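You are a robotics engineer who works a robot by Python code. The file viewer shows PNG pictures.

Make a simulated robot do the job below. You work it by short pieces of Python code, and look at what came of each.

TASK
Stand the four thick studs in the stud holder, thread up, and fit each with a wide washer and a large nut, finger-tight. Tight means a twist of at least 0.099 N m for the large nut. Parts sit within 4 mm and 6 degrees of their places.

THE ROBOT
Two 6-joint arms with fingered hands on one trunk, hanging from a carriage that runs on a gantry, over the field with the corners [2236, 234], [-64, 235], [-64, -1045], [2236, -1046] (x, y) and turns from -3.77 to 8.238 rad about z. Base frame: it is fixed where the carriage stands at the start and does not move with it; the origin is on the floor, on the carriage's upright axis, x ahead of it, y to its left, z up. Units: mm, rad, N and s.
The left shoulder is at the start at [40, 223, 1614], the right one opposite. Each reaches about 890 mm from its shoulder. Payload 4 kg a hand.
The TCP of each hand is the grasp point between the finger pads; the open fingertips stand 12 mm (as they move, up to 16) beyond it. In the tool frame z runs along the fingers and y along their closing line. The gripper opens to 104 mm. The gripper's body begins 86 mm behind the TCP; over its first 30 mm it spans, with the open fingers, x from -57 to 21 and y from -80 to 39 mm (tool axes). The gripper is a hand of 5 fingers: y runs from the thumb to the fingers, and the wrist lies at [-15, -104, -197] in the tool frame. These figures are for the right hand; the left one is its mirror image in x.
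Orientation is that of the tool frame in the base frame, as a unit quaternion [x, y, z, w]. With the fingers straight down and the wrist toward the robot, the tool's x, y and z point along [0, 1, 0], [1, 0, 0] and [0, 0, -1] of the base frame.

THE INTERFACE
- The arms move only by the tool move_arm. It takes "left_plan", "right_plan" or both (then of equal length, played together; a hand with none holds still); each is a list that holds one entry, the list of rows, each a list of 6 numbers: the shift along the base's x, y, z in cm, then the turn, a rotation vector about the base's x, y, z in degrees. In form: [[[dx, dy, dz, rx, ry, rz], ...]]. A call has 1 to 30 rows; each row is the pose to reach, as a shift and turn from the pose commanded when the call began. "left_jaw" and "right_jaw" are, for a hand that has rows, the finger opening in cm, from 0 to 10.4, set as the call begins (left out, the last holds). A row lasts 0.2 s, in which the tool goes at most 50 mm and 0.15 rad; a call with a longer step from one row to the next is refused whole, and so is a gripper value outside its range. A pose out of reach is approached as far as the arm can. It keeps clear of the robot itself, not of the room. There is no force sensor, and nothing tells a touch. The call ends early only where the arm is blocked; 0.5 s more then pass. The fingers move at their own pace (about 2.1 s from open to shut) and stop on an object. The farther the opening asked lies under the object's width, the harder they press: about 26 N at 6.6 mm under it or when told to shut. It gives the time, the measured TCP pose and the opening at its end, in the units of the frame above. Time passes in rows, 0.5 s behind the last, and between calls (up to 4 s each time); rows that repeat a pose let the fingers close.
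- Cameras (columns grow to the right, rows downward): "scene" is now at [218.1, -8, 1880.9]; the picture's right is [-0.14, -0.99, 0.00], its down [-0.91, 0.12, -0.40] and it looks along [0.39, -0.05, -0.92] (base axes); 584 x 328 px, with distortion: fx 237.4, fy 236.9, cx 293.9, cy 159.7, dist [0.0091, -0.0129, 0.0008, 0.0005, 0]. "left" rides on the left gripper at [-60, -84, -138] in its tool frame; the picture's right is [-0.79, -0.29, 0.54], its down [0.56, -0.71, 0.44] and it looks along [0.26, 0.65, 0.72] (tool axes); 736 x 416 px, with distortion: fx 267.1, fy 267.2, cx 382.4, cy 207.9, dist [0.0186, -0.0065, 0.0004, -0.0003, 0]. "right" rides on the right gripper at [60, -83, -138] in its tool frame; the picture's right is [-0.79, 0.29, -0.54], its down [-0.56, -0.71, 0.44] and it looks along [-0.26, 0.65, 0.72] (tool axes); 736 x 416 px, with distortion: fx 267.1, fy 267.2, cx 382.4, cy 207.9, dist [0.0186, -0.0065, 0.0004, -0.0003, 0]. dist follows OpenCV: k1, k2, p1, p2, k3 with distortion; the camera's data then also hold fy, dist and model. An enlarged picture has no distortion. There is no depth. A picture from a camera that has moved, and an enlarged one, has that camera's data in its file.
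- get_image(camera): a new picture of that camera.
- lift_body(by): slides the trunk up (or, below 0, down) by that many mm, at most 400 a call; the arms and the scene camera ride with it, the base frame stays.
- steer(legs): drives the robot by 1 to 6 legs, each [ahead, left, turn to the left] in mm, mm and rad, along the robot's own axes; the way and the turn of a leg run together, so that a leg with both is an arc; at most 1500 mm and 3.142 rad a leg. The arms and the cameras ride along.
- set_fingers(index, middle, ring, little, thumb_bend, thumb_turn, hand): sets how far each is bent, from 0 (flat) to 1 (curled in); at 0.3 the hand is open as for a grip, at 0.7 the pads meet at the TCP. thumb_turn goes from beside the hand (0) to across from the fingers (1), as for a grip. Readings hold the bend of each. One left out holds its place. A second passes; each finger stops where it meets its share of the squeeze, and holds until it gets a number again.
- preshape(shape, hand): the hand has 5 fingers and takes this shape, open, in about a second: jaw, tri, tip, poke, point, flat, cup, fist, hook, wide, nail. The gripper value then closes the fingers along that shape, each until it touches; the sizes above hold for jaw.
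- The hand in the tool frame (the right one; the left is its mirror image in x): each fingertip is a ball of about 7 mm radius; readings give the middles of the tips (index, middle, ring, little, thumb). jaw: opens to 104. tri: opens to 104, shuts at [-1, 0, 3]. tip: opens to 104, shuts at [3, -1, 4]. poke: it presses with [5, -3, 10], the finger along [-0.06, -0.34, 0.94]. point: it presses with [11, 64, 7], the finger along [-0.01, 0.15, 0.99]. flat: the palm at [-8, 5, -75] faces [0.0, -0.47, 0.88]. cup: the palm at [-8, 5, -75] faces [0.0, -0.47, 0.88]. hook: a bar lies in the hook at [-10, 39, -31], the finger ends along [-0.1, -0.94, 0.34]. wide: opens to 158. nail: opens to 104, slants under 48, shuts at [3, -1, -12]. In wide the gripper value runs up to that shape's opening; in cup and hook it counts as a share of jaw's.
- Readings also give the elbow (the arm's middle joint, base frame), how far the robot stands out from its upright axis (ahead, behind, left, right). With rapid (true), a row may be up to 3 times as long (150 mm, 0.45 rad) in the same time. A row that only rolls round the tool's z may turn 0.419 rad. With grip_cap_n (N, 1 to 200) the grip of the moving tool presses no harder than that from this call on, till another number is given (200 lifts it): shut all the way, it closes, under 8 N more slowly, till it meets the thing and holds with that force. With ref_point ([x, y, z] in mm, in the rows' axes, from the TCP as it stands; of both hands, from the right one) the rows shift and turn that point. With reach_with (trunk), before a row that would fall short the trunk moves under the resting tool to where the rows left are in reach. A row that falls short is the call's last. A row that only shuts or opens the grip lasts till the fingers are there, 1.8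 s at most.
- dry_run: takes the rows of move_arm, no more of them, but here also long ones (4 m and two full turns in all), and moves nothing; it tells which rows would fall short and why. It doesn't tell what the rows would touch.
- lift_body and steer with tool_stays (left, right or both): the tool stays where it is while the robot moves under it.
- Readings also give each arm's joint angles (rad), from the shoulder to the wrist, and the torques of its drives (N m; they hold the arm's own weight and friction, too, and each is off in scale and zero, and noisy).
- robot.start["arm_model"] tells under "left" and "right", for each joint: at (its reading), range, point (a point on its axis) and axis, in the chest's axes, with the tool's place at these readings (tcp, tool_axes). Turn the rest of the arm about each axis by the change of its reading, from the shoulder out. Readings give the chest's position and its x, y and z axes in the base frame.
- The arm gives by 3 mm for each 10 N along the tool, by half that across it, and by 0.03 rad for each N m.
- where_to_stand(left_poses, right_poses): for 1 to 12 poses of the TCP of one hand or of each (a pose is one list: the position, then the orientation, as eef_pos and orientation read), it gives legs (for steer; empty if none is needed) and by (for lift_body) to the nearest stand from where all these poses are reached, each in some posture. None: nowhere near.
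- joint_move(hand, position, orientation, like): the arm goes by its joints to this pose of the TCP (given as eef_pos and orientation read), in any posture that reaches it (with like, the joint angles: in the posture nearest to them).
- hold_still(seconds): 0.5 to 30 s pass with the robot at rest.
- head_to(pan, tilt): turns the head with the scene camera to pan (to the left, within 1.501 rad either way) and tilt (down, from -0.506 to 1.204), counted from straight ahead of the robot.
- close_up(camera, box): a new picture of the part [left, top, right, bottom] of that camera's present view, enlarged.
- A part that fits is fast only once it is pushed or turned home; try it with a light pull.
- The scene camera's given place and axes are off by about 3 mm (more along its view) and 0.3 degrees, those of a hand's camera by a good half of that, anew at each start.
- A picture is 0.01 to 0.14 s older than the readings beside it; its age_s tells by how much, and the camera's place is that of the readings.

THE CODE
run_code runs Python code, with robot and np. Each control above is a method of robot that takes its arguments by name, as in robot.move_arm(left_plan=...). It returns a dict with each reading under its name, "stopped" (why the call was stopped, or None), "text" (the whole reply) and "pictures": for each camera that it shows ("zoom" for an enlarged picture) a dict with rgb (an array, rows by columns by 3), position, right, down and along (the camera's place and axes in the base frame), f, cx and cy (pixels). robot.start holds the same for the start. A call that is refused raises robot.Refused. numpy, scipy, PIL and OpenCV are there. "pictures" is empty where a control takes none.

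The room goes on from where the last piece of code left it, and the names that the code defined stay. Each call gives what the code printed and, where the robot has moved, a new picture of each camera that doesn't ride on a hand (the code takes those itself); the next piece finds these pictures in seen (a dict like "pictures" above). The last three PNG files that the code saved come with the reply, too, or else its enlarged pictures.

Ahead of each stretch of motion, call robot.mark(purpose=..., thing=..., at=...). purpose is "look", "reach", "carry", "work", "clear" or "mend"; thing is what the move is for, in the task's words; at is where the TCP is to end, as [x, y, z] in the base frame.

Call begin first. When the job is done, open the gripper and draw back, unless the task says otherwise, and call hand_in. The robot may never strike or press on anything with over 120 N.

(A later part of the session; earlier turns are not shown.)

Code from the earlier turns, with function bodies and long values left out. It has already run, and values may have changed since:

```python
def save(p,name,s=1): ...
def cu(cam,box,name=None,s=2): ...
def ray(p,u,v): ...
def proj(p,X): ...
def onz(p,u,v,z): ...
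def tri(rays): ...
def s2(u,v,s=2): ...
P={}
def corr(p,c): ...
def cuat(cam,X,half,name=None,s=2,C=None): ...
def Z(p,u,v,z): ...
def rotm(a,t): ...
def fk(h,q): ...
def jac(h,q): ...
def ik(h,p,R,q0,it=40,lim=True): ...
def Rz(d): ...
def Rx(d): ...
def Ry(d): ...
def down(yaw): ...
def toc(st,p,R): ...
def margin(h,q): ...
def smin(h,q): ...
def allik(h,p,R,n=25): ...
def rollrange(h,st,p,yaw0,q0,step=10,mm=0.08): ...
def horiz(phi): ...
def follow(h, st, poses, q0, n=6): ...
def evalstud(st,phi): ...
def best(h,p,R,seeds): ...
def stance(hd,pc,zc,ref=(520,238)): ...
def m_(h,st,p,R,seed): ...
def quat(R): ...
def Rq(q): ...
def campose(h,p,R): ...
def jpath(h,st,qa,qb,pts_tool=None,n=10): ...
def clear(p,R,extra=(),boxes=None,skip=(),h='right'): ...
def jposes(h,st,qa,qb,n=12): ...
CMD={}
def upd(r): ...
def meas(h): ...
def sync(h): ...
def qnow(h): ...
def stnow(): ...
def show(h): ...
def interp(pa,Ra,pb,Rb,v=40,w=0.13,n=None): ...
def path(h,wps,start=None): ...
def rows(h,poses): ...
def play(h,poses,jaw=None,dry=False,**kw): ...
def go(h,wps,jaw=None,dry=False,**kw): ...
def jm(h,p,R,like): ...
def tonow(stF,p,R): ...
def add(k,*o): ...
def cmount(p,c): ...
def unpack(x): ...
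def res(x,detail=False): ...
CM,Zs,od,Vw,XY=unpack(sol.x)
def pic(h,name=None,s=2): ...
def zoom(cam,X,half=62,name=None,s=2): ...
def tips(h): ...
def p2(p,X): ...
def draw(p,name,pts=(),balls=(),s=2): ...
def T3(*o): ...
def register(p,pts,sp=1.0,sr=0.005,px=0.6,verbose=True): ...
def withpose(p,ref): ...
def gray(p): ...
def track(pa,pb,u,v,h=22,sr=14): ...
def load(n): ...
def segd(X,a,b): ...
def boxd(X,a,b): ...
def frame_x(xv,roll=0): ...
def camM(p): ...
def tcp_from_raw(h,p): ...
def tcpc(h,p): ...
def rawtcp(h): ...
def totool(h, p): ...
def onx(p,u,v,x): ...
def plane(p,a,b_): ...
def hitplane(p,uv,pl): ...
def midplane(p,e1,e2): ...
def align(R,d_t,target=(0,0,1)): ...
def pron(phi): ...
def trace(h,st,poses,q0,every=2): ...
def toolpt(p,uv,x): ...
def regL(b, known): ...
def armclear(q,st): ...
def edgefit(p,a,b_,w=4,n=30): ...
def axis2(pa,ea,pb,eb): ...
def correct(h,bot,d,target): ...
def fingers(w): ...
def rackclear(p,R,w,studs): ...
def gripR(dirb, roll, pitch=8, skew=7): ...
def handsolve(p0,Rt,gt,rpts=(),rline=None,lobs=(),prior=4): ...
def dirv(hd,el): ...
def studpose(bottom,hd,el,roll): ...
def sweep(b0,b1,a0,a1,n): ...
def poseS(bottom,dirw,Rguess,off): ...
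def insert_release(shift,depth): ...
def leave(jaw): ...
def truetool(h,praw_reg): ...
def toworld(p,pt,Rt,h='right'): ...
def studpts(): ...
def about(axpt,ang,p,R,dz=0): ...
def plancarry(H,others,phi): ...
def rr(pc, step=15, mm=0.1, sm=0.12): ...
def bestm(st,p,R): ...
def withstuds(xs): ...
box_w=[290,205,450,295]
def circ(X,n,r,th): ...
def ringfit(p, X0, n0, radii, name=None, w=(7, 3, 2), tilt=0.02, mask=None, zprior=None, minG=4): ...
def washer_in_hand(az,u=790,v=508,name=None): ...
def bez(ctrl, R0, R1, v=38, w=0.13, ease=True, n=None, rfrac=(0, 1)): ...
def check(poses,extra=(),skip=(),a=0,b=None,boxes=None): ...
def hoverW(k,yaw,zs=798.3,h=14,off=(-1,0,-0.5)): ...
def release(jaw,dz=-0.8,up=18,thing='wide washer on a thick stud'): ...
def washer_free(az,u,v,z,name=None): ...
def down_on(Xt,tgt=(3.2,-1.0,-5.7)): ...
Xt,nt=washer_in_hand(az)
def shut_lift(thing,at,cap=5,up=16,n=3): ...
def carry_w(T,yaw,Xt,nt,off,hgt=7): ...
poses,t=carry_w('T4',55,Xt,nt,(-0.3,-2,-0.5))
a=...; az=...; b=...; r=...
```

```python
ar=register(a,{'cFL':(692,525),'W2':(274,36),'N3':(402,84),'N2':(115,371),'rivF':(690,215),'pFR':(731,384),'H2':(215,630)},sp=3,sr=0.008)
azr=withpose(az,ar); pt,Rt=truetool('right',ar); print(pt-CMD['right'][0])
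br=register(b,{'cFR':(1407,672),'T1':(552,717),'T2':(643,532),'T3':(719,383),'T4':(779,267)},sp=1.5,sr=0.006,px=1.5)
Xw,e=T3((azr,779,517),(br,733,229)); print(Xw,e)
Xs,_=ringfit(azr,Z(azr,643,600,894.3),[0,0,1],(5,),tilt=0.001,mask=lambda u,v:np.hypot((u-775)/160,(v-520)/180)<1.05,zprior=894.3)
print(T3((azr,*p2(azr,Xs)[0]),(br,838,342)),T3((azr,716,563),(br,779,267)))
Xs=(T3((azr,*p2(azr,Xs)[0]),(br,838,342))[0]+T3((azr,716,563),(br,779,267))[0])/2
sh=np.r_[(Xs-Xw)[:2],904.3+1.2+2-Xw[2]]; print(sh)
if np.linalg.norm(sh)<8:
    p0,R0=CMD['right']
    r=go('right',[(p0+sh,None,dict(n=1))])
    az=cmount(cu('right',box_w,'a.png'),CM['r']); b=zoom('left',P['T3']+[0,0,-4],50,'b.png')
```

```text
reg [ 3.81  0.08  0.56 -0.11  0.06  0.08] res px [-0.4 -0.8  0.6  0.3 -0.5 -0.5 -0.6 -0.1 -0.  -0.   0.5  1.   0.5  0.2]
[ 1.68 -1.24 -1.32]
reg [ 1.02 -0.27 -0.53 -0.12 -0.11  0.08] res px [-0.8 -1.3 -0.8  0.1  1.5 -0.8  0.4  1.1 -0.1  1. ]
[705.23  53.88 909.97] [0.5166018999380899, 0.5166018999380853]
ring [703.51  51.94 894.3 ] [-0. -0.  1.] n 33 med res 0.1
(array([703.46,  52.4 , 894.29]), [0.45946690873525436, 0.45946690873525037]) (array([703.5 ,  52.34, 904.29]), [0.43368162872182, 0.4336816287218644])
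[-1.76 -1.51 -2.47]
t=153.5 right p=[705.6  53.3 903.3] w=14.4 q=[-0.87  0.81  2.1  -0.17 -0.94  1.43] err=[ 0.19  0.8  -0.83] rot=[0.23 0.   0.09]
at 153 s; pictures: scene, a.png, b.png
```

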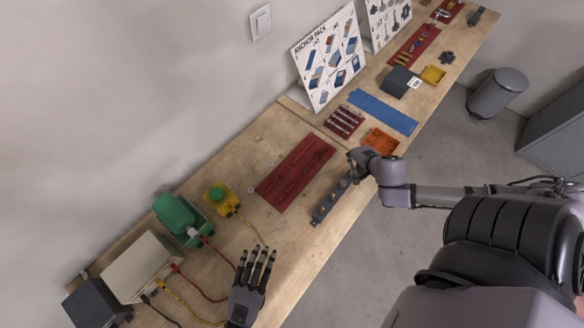

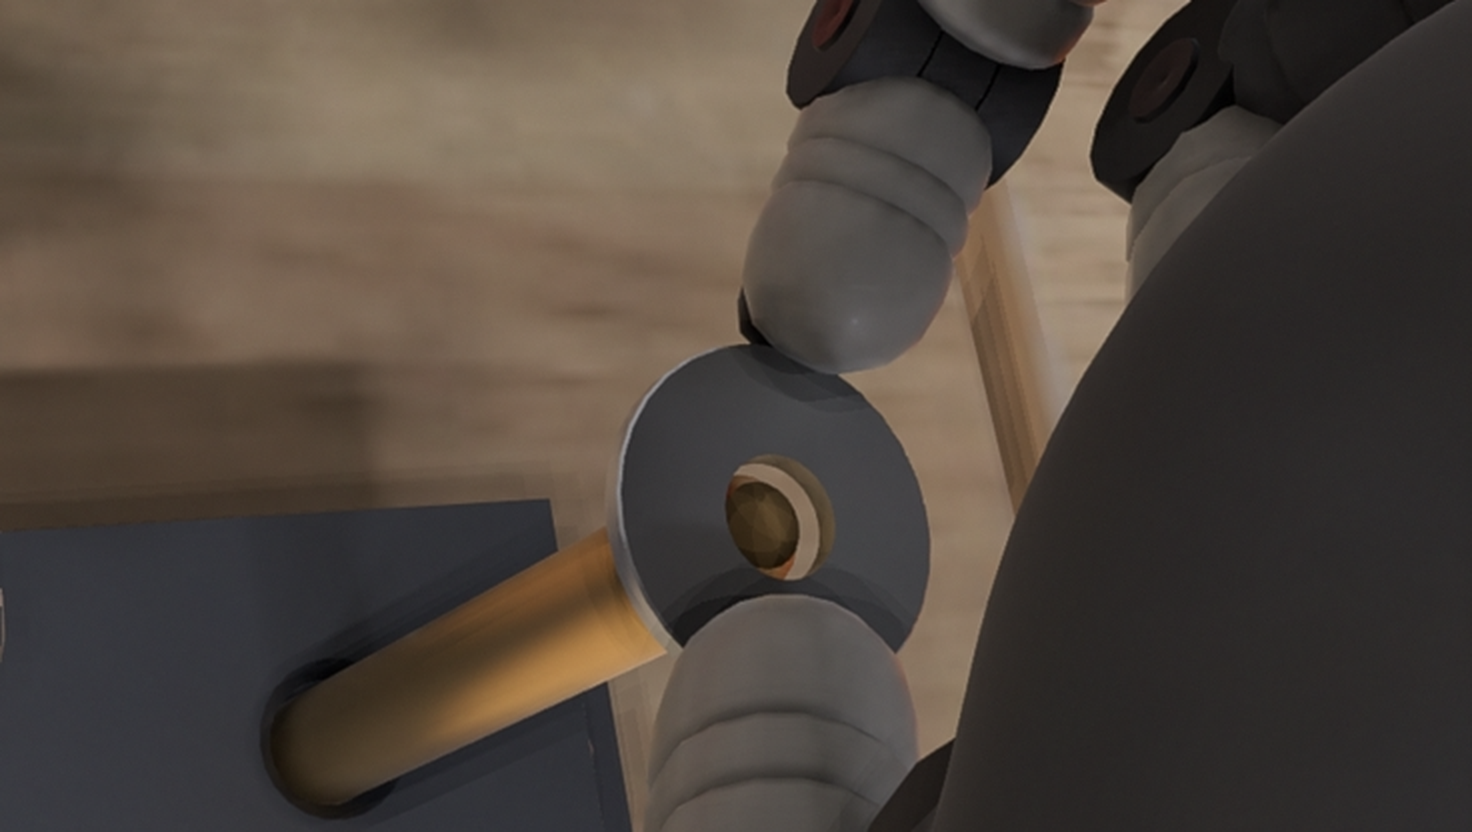

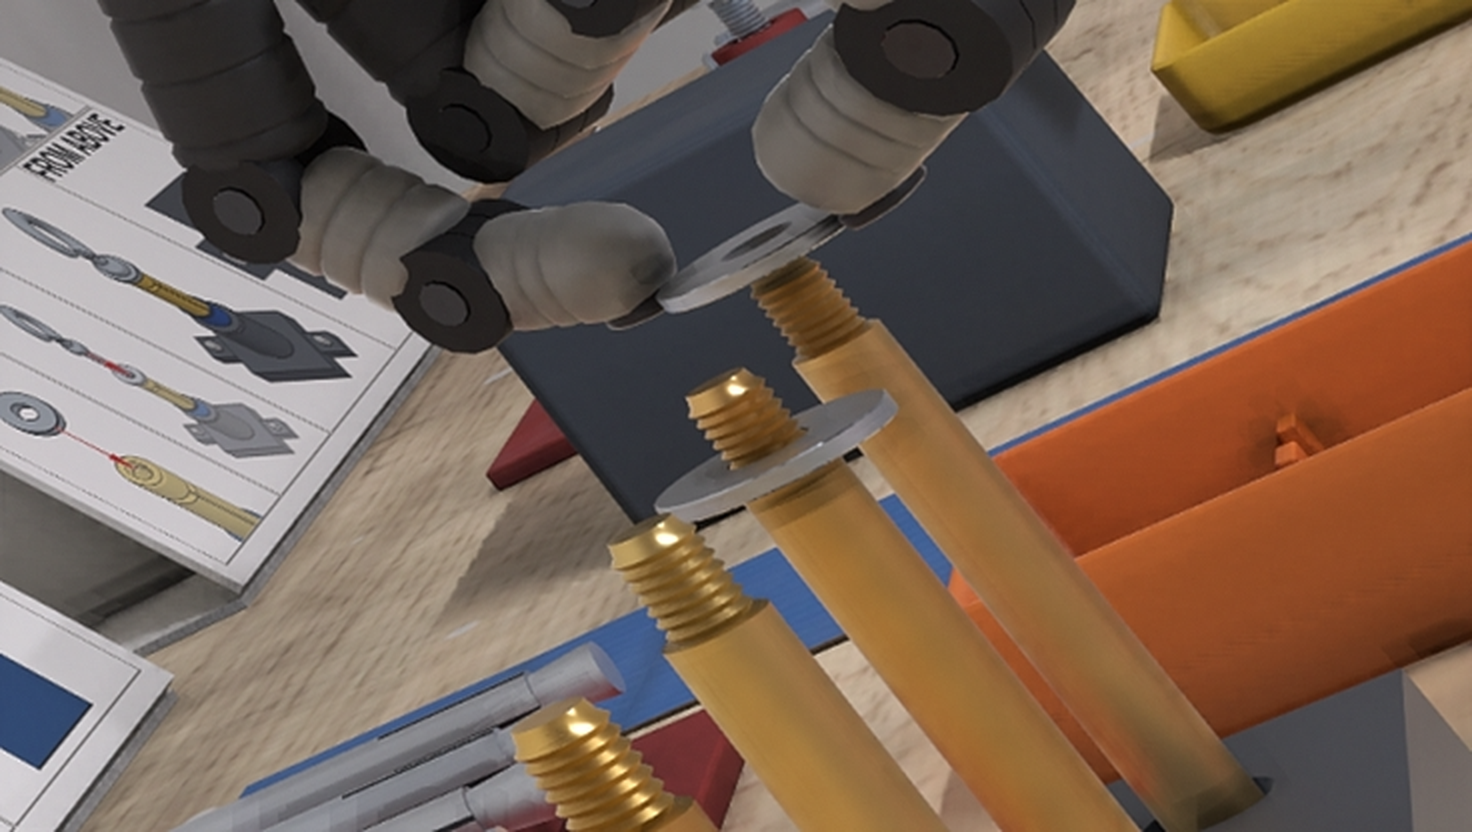

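```python
p0,R0=CMD['right']; lat=np.array([0.25,0.05,0])
r=go('right',[(p0+lat-[0,0,3.5],None,dict(n=1)),(p0+lat-[0,0,10.8],None,dict(n=2))])
az=cmount(cu('right',box_w,'a.png'),CM['r']); b=zoom('left',P['T3']+[0,0,-4],50,'b.png')
```

```text
t=154.4 right p=[702.9  50.7 892.9] w=14.5 q=[-0.83  0.74  2.08 -0.17 -0.92  1.36] err=[-2.76 -1.85 -0.43] rot=[0.23 0.   0.09]
at 154 s; pictures: scene, a.png, b.png
```

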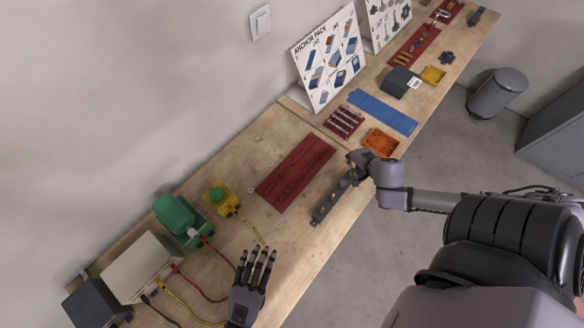

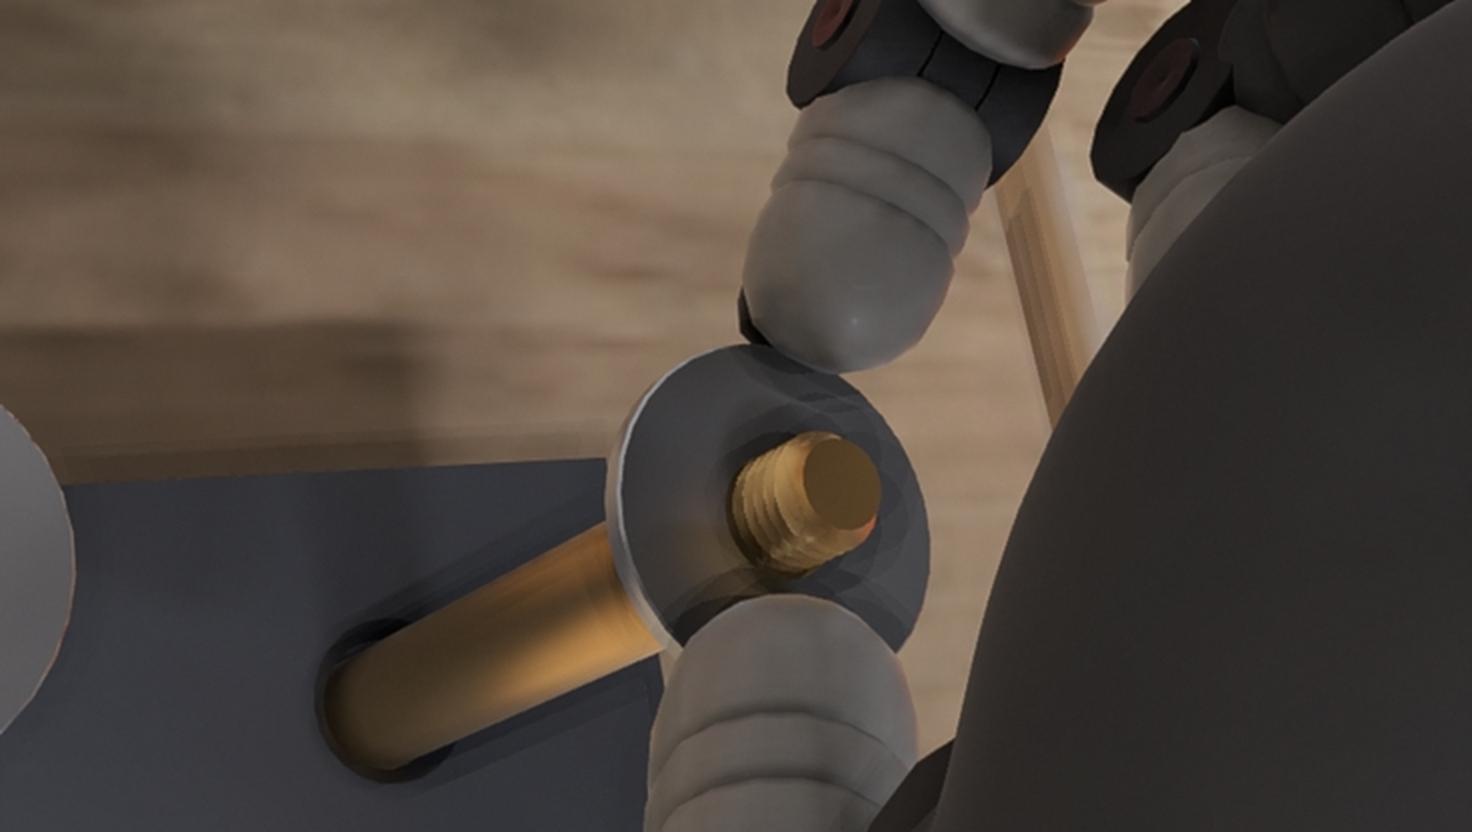

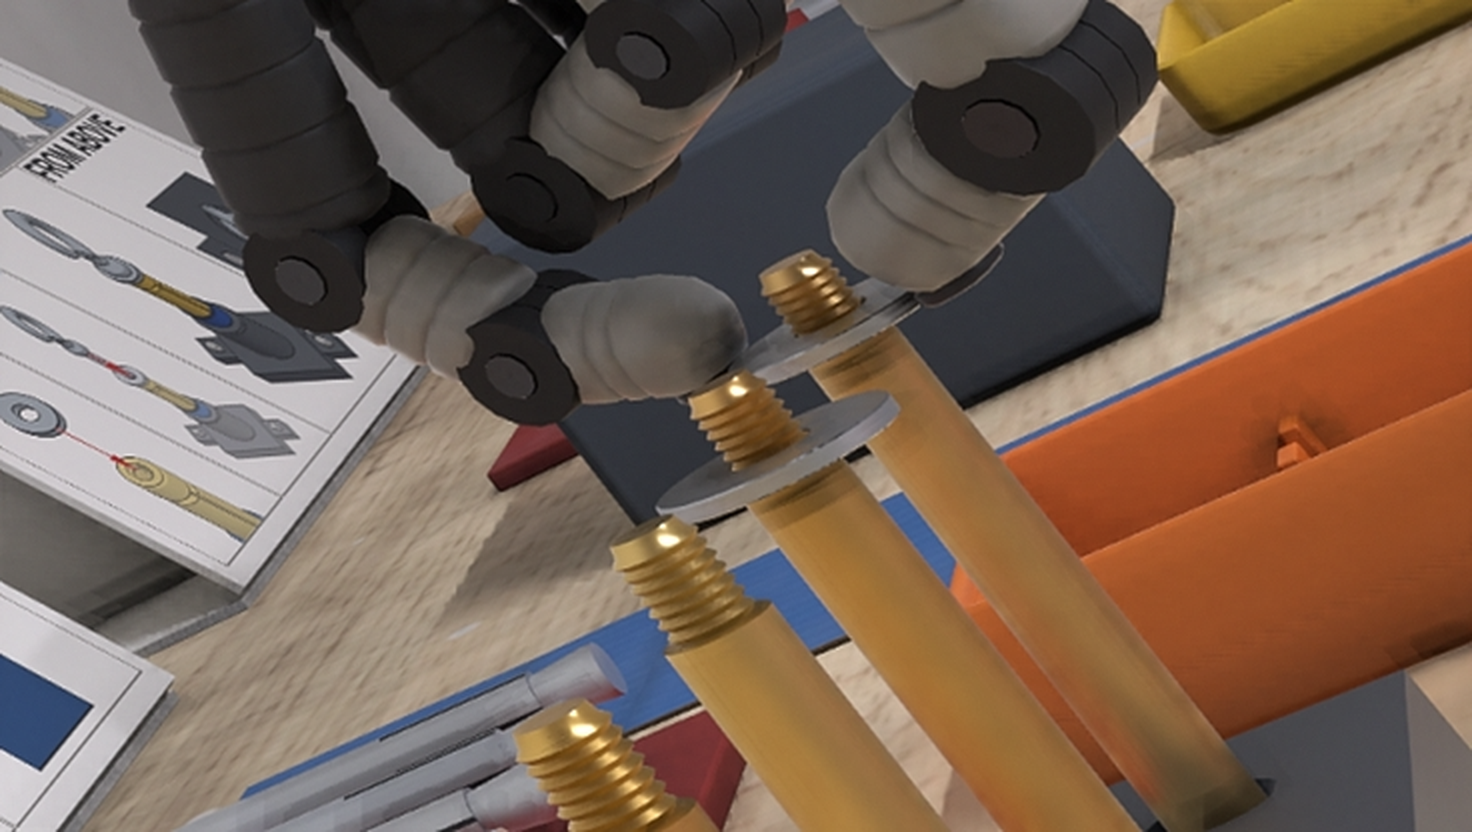

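```python
r=release(34,dz=-0.3)
pf,Rf=hoverW('W2',18); p0,R0=CMD['right']
poses=bez([p0,p0+[-10,50,15],pf+[20,-50,90],pf+[0,0,55],pf],R0,Rf,v=45)
t=check(poses,a=1,b=-1)
if t[0]>0:
    robot.mark(purpose='reach',thing='wide washer',at=(pf-[0,0,14]).round().tolist())
    r=play('right',poses); az=cmount(cu('right',box_w,'a.png'),CM['r']); b=zoom('left',P['T3']+[0,0,-4],50,'b.png')
```

```text
t=156.5 right p=[703.3  52.4 911.7] w=33.6 q=[-0.9   0.86  2.13 -0.17 -0.95  1.49] err=[-2.36 -0.15  0.67] rot=[0.23 0.   0.09]
9 rows; margin,smin,step (0.34, np.float64(0.193), np.float64(0.27)) clear (32.6, 'stud642', (np.float64(0.0), np.float64(-36.0), np.float64(-20.0)))
t=158.7 right p=[565.2 327.9 808.7] w=33.9 q=[ 0.35 -0.07  0.93 -0.74 -1.2   1.55] err=[-1.78  0.33 -1.1 ] rot=[-0.2  -0.28 -0.18]
at 159 s; pictures: scene, a.png, b.png
```

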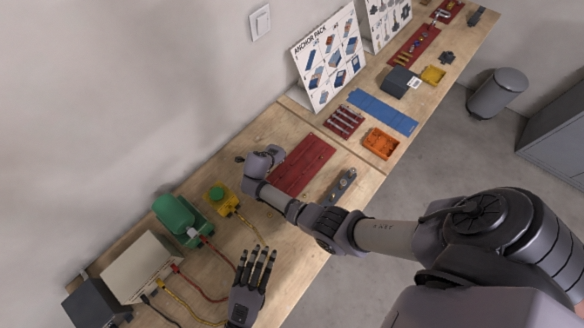

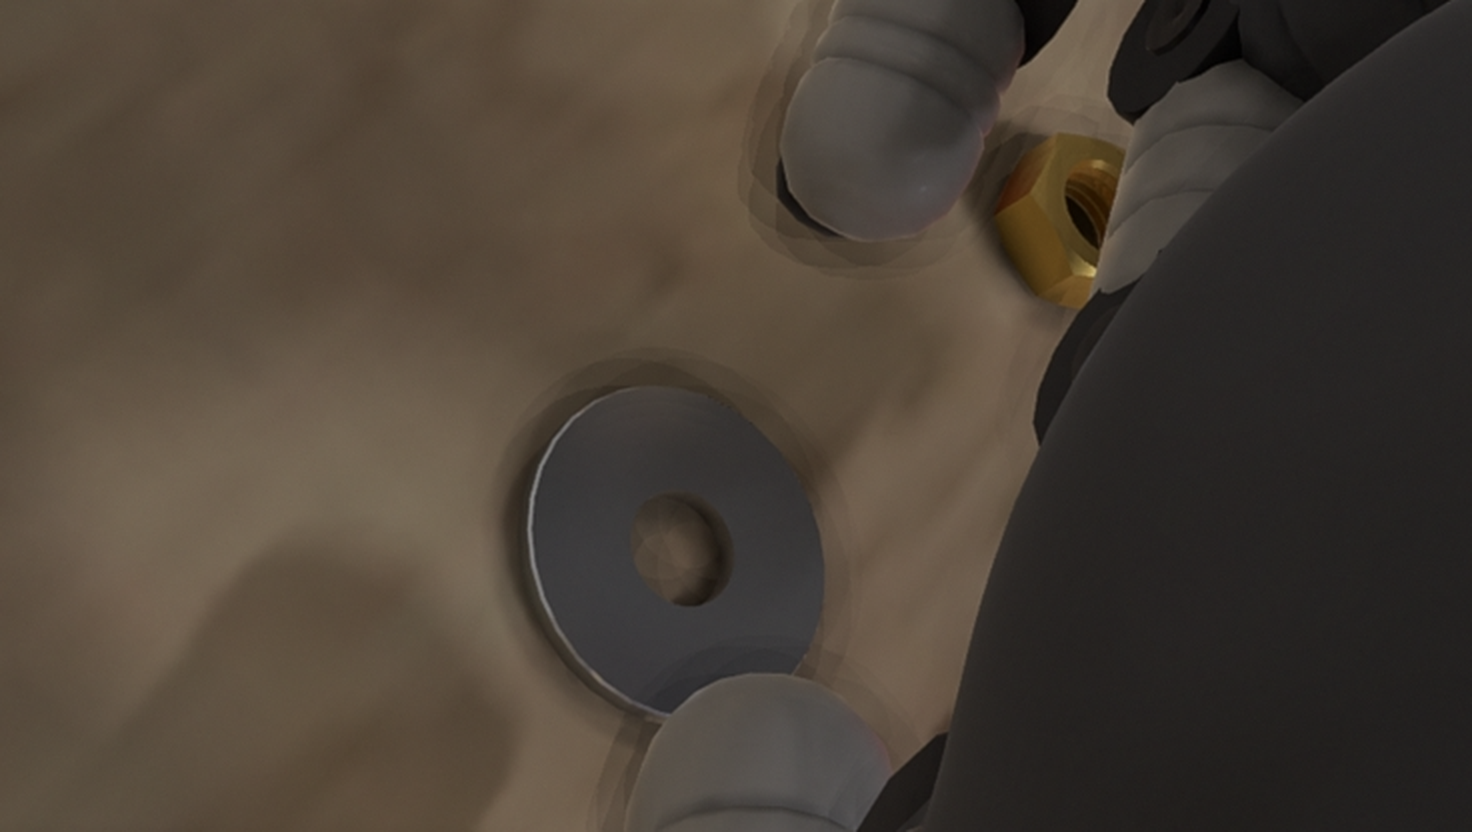

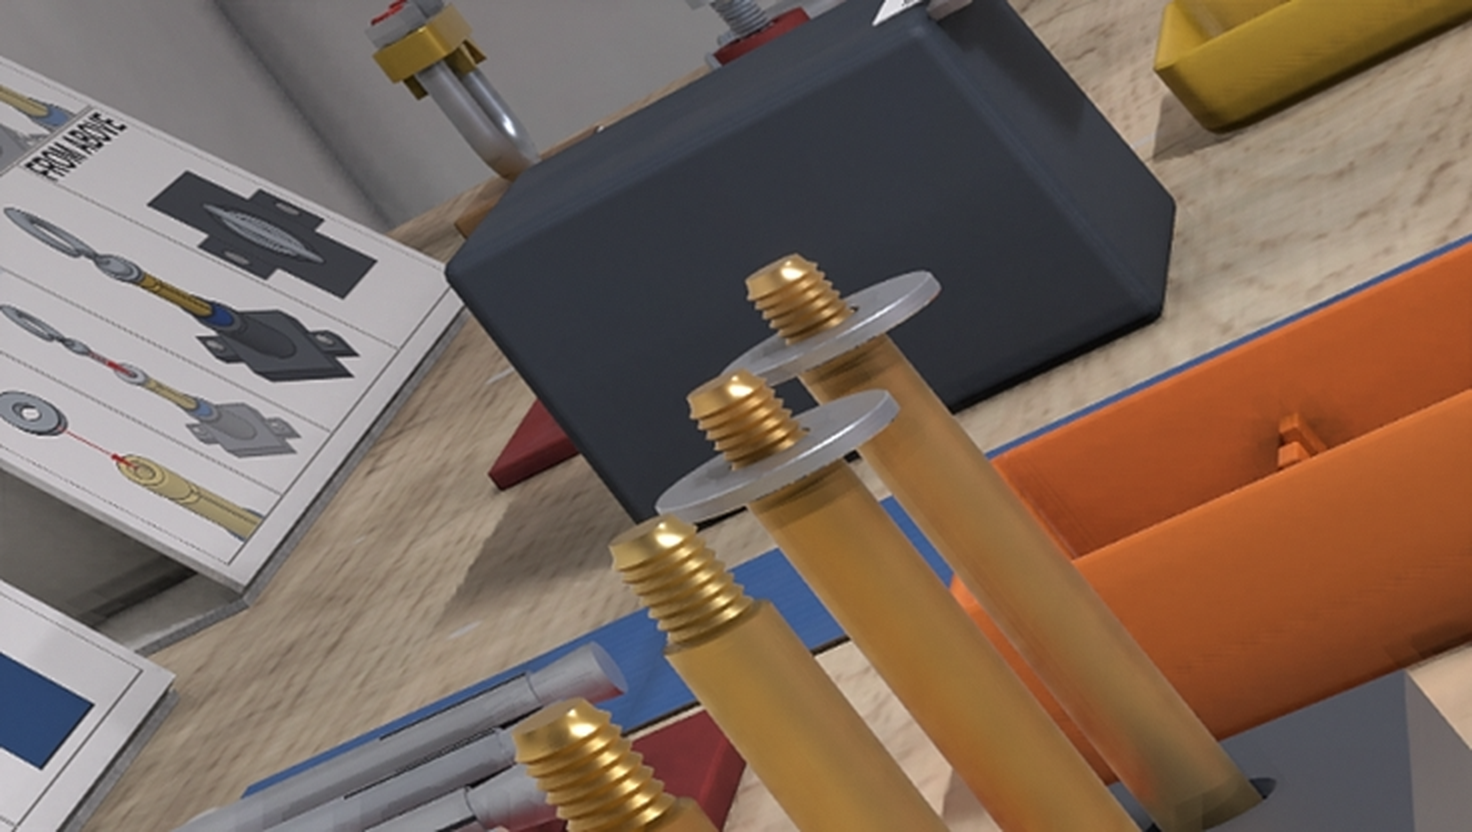

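```python
Xt,nt=washer_free(az,682,549,9)
r=down_on(Xt,(3.2,-1.0,-5.6))
az=cmount(cu('right',box_w,'a.png'),CM['r'])
Xt,nt=washer_free(az,781,503,-5.3)
if np.abs(Xt-[3.3,-1,-5.4]).max()<1.3:
    r=shut_lift('wide washer to a thick stud',[586,52,892])
    az=cmount(cu('right',box_w,'a.png'),CM['r']); Xt,nt=washer_in_hand(az,783,510)
    poses,t=carry_w('T2',62,Xt,nt,(0,-2,-0.3))
    if 12<r['right_gripper_width']<20 and t[0]>0.05 and abs(Xt[2]+5.5)<2 and nt[2]<-0.99:
        r=play('right',poses)
        a=pic('right','d.png'); az=cmount(cu('right',box_w,'a.png'),CM['r']); b=zoom('left',P['T2']+[0,0,0],50,'b.png')
```

```text
ring [3.41 0.68 9.32] [ 0.    0.01 -1.  ] n 109 med res 0.29
shift [  1.53   0.72 -14.92]
t=159.9 right p=[566.3 327.5 796.1] w=34.7 q=[ 0.37 -0.06  0.85 -0.76 -1.15  1.6 ] err=[-2.2  -0.79  1.22] rot=[-0.11 -0.35 -0.18]
ring [ 2.17 -0.09 -4.88] [-0.    0.01 -1.  ] n 122 med res 0.21
t=161.0 right p=[566.1 327.4 796.3] w=17.9 q=[ 0.37 -0.06  0.85 -0.76 -1.15  1.59] err=[-2.4  -0.89  1.42] rot=[-0.04 -0.25 -0.02]
t=162.5 right p=[567.5 328.5 810.8] w=17.3 q=[ 0.36 -0.06  0.93 -0.74 -1.2   1.55] err=[-1.    0.21 -0.08] rot=[ 0.12 -0.23 -0.18]
[6.5, 13.7, -12.4] [-0.3, -18.3, -13.1]
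ring [ 1.91  0.05 -2.94] [ 0.01 -0.02 -1.  ] n 50 med res 0.14
12 rows; margin,smin,step (0.21, np.float64(0.277), np.float64(0.23)) clear (19.6, 'stud582', (np.float64(1.9148160329423052), np.float64(-9.947289677212247), np.float64(-1.9386907945172505)))
at 163 s; pictures: scene, a.png
```

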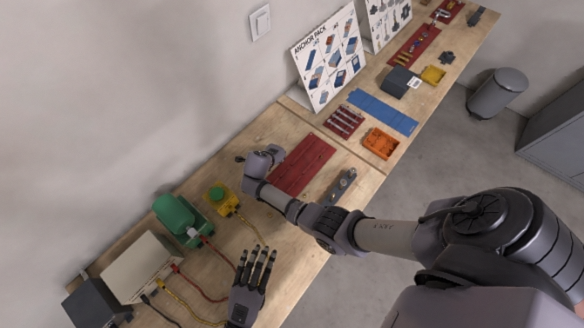

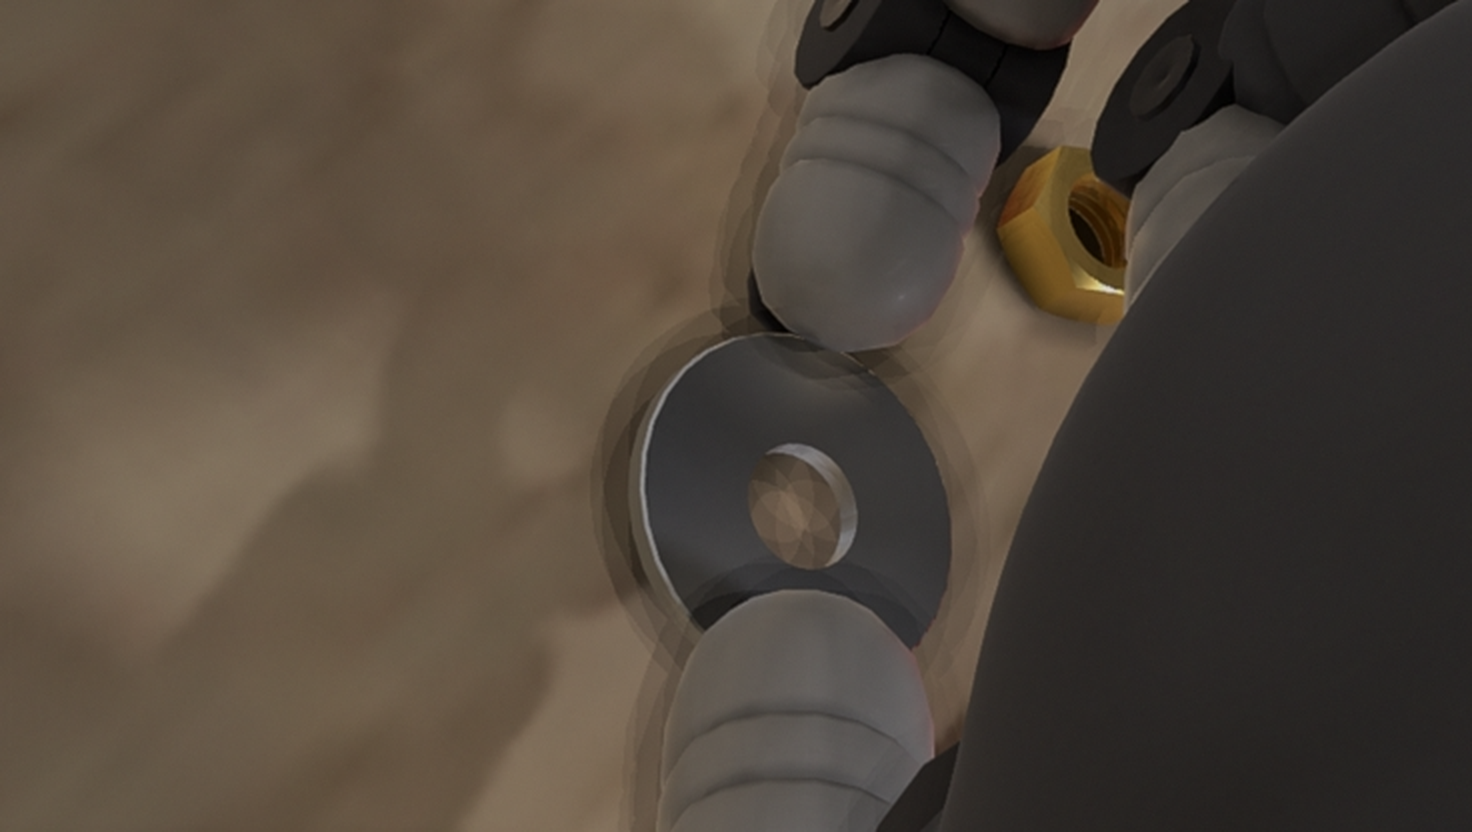

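```python
Xt,nt=washer_in_hand(az,803,506)
poses,t=carry_w('T2',62,Xt,nt,(0,-2,-0.3))
if t[0]>0.05 and abs(Xt[2]+5.5)<2 and nt[2]<-0.99:
    r=play('right',poses)
    a=pic('right','d.png'); az=cmount(cu('right',box_w,'a.png'),CM['r']); b=zoom('left',P['T2']+[0,0,0],50,'b.png')
```

```text
ring [ 2.21 -0.53 -5.76] [-0.03 -0.02 -1.  ] n 101 med res 0.21
12 rows; margin,smin,step (0.22, np.float64(0.289), np.float64(0.22)) clear (19.6, 'stud582', (np.float64(2.2111287179981365), np.float64(-10.525470472400004), np.float64(-4.756301555772031)))
t=165.4 right p=[583.   52.7 905.6] w=17.3 q=[-0.68  0.13  2.24 -0.31 -1.06  0.69] err=[-1.87 -1.21 -0.19] rot=[ 0.31 -0.34 -0.12]
at 165 s; pictures: scene, d.png, a.png, b.png
```

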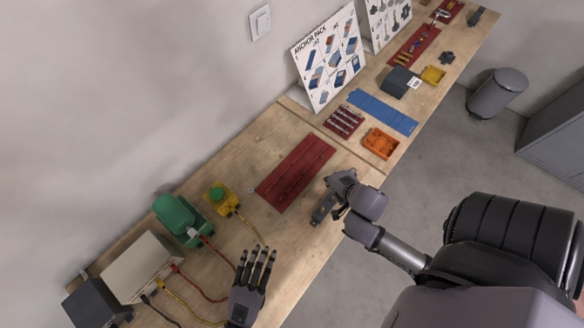

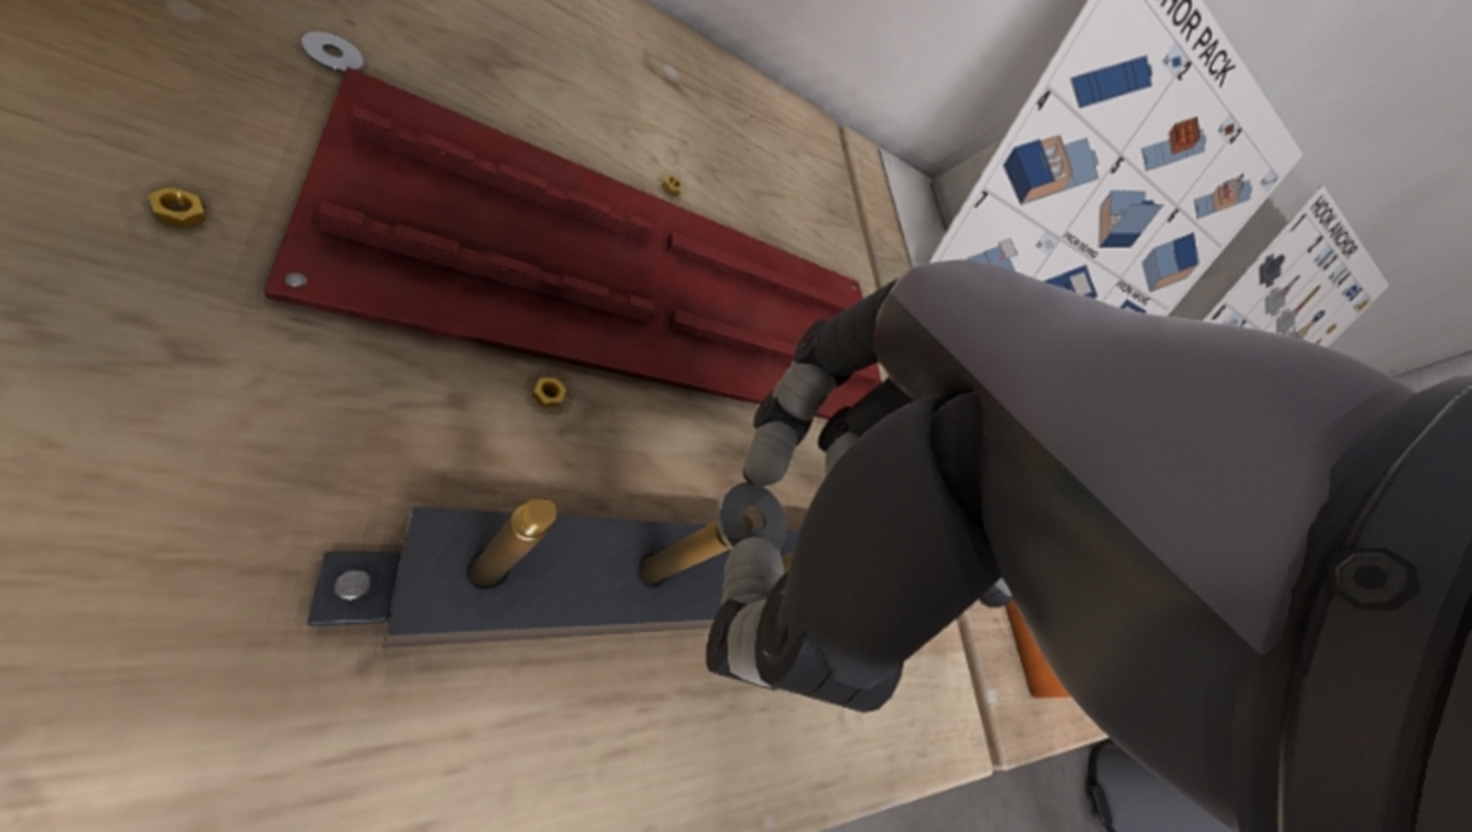

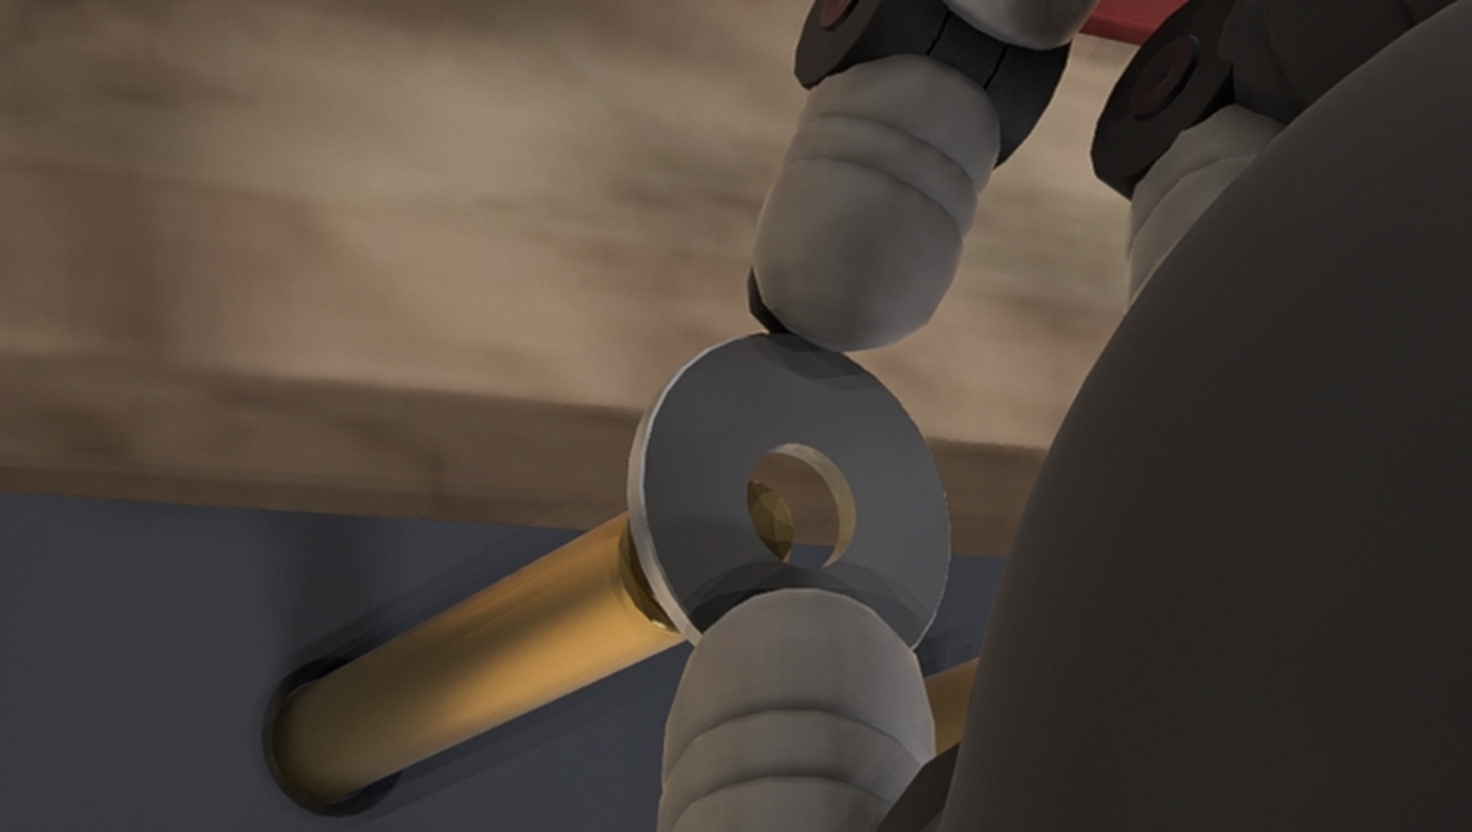

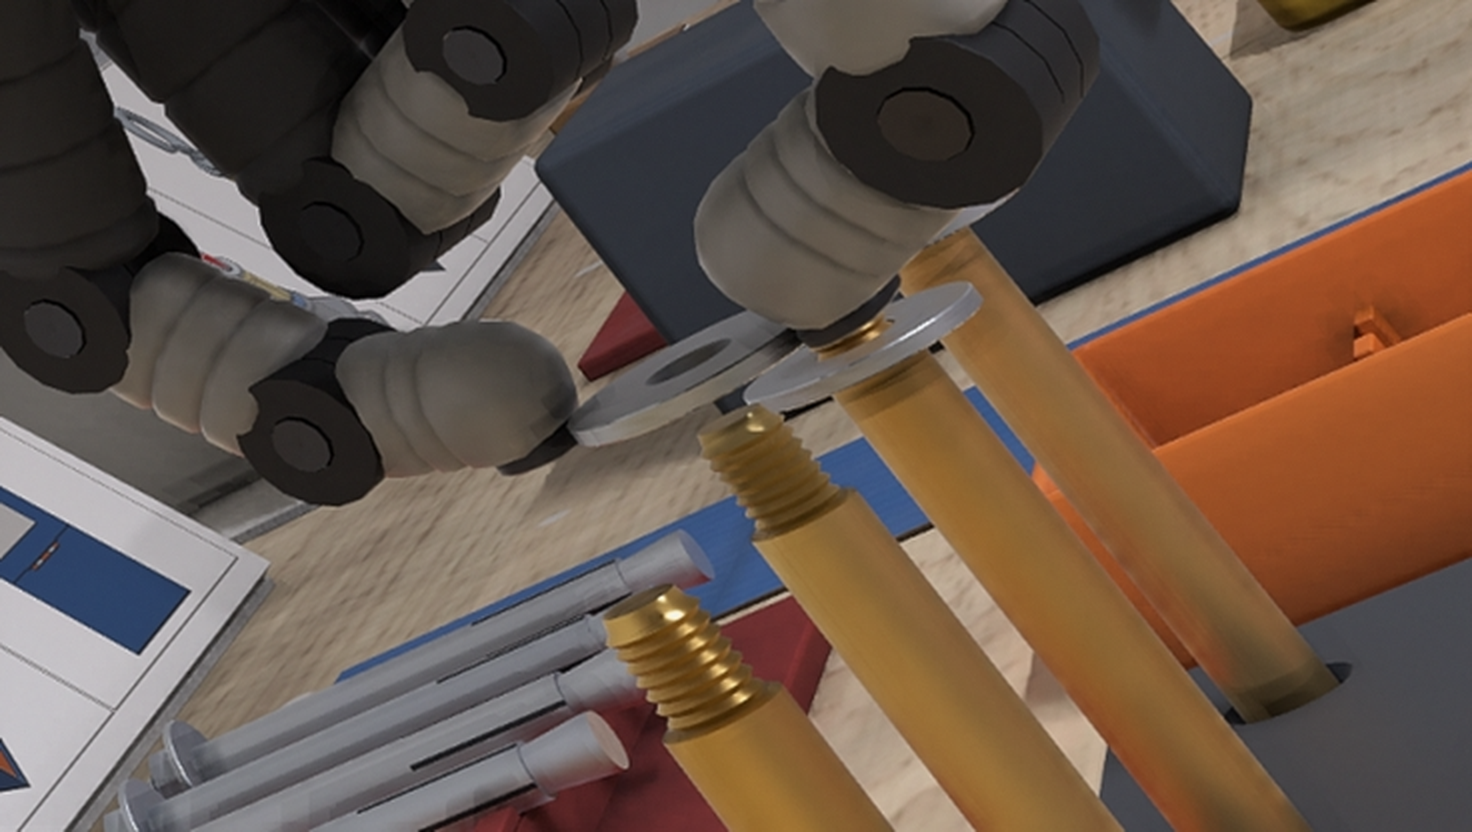

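```python
def rel(az,b,A,B):
    Xa,e=T3((az,*A[0]),(b,*A[1])); Xb,e2=T3((az,*B[0]),(b,*B[1])); print(Xa,Xb,np.round(e,2),np.round(e2,2),'rel',Xb-Xa); return Xb-Xa
dl=rel(az,b,((802,506),(689,362)),((756,523),(730,421)))
sh=dl+[0,0,3.2]
p0,R0=CMD['right']
if np.linalg.norm(sh)<7:
    r=go('right',[(p0+sh,None,dict(n=1))])
    az=cmount(cu('right',box_w,'a.png'),CM['r']); b=zoom('left',P['T2']+[0,0,0],50,'b.png')
```

```text
[580.65  52.85 910.53] [581.04  53.37 904.29] [0.59 0.59] [0.67 0.67] rel [ 0.39  0.52 -6.24]
t=166.0 right p=[582.7  55.1 901.4] w=17.3 q=[-0.67  0.13  2.23 -0.31 -1.06  0.7 ] err=[-2.56  0.67 -1.35] rot=[ 0.37 -0.12 -0.01]
at 166 s; pictures: scene, a.png, b.png
```

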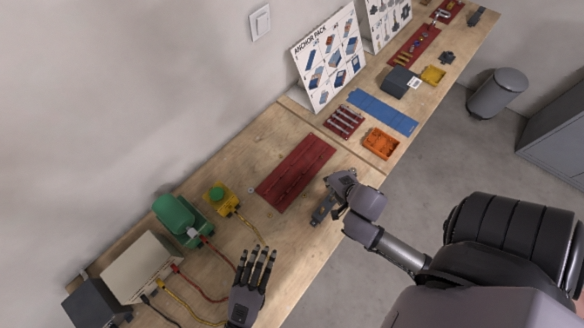

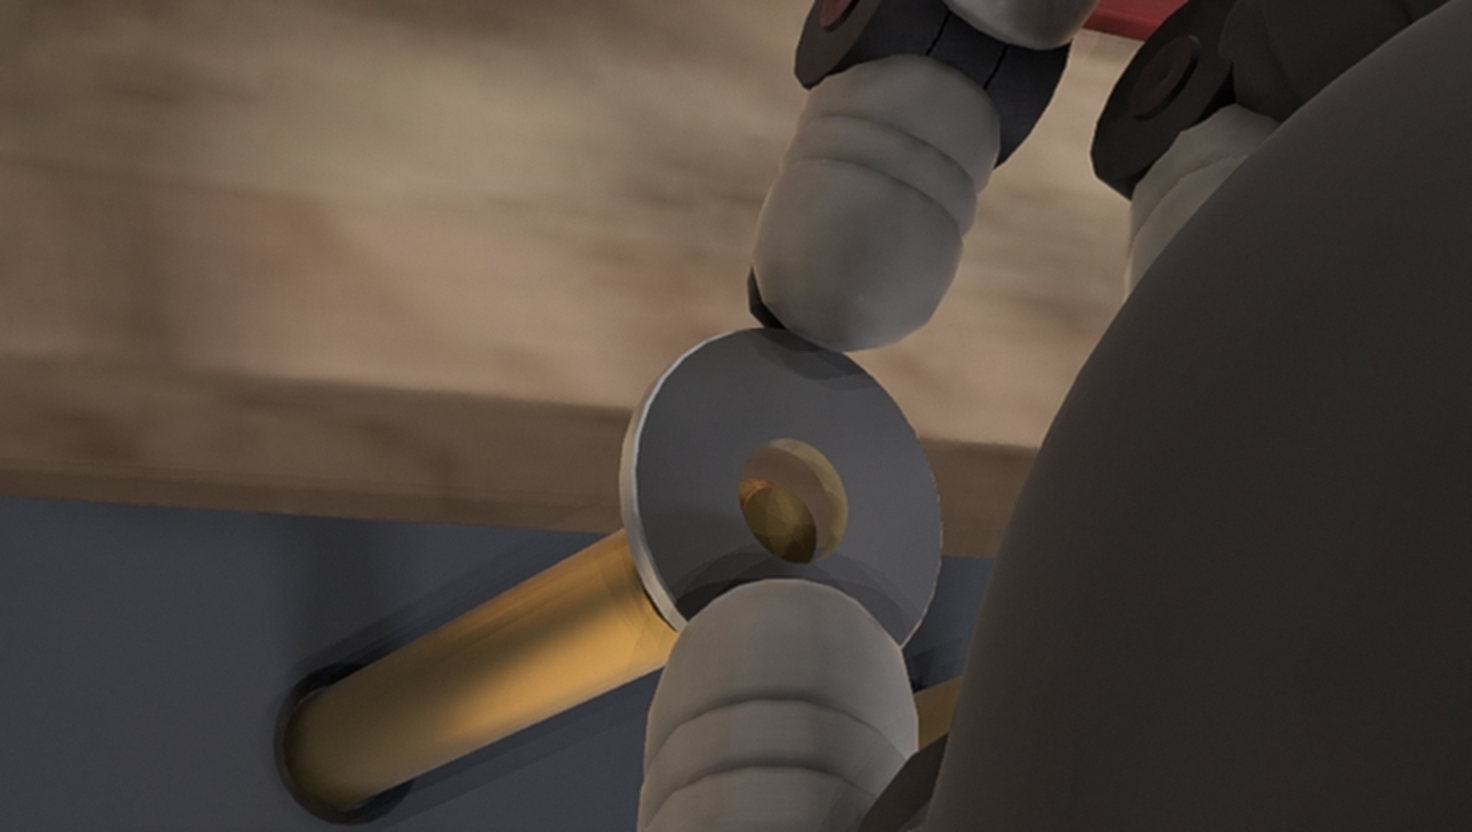

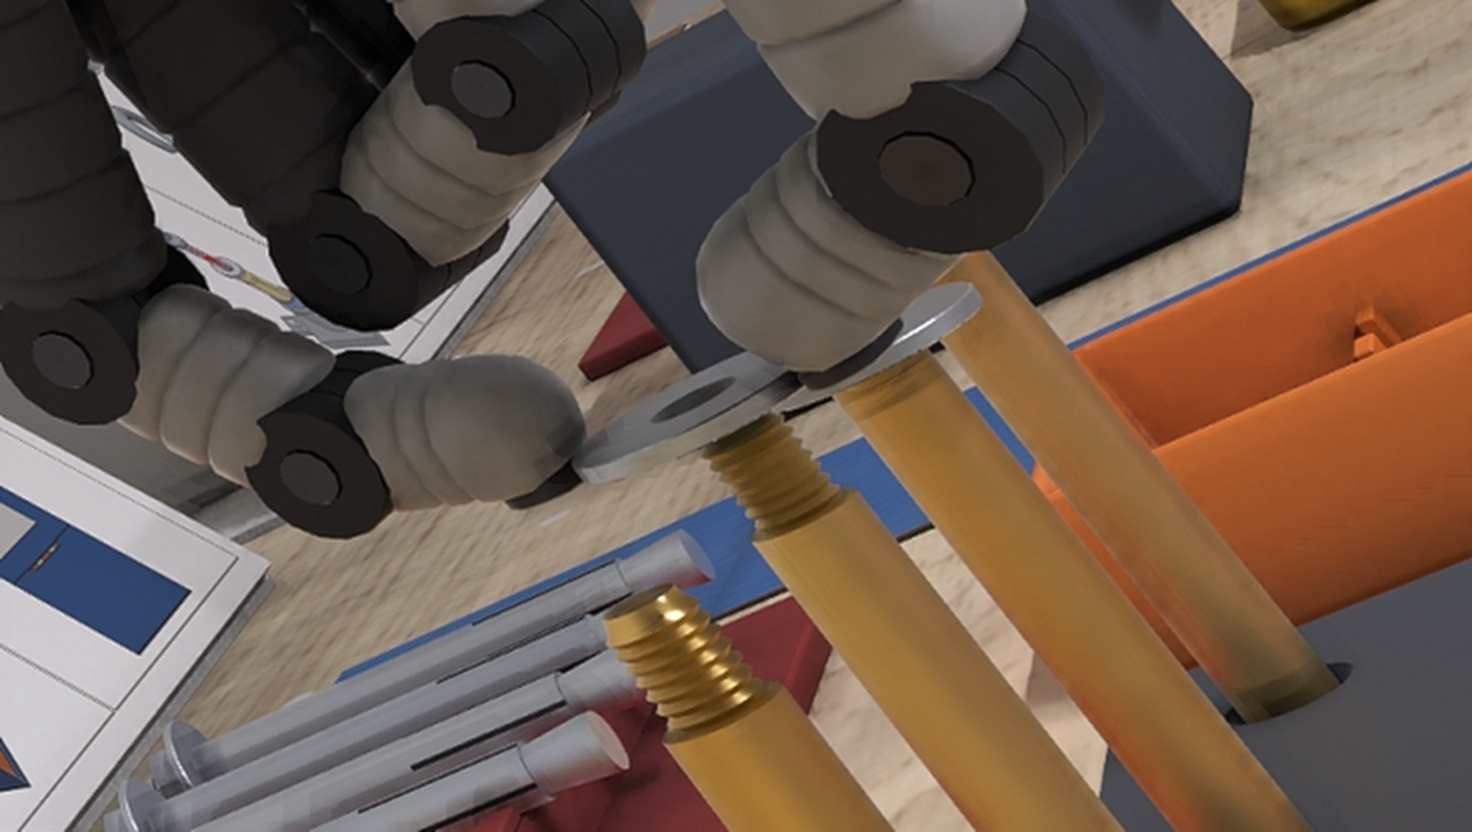

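```python
def slide(dl,dz=10.8):
    p0,R0=CMD['right']; lat=np.r_[dl[:2],0]; top=-dl[2]-3.2
    w_=[(p0+lat-[0,0,top+0.4],None,dict(n=1))] if np.linalg.norm(lat)>0.5 else []
    return go('right',w_+[(p0+lat-[0,0,top+3.7],None,dict(n=1)),(p0+lat-[0,0,top+dz],None,dict(n=2))])
dl=rel(az,b,((793,500),(695,399)),((779,528),(730,421)))
r=slide(dl)
az=cmount(cu('right',box_w,'a.png'),CM['r']); b=zoom('left',P['T2']+[0,0,0],50,'b.png')
```

```text
[581.29  54.31 907.23] [582.12  53.29 904.06] [0.28 0.28] [0.32 0.32] rel [ 0.83 -1.02 -3.17]
t=167.1 right p=[584.5  52.7 890.3] w=17.3 q=[-0.67  0.13  2.19 -0.32 -1.02  0.71] err=[-1.59 -0.71 -1.68] rot=[ 0.43 -0.37 -0.12]
at 167 s; pictures: scene, a.png, b.png
```

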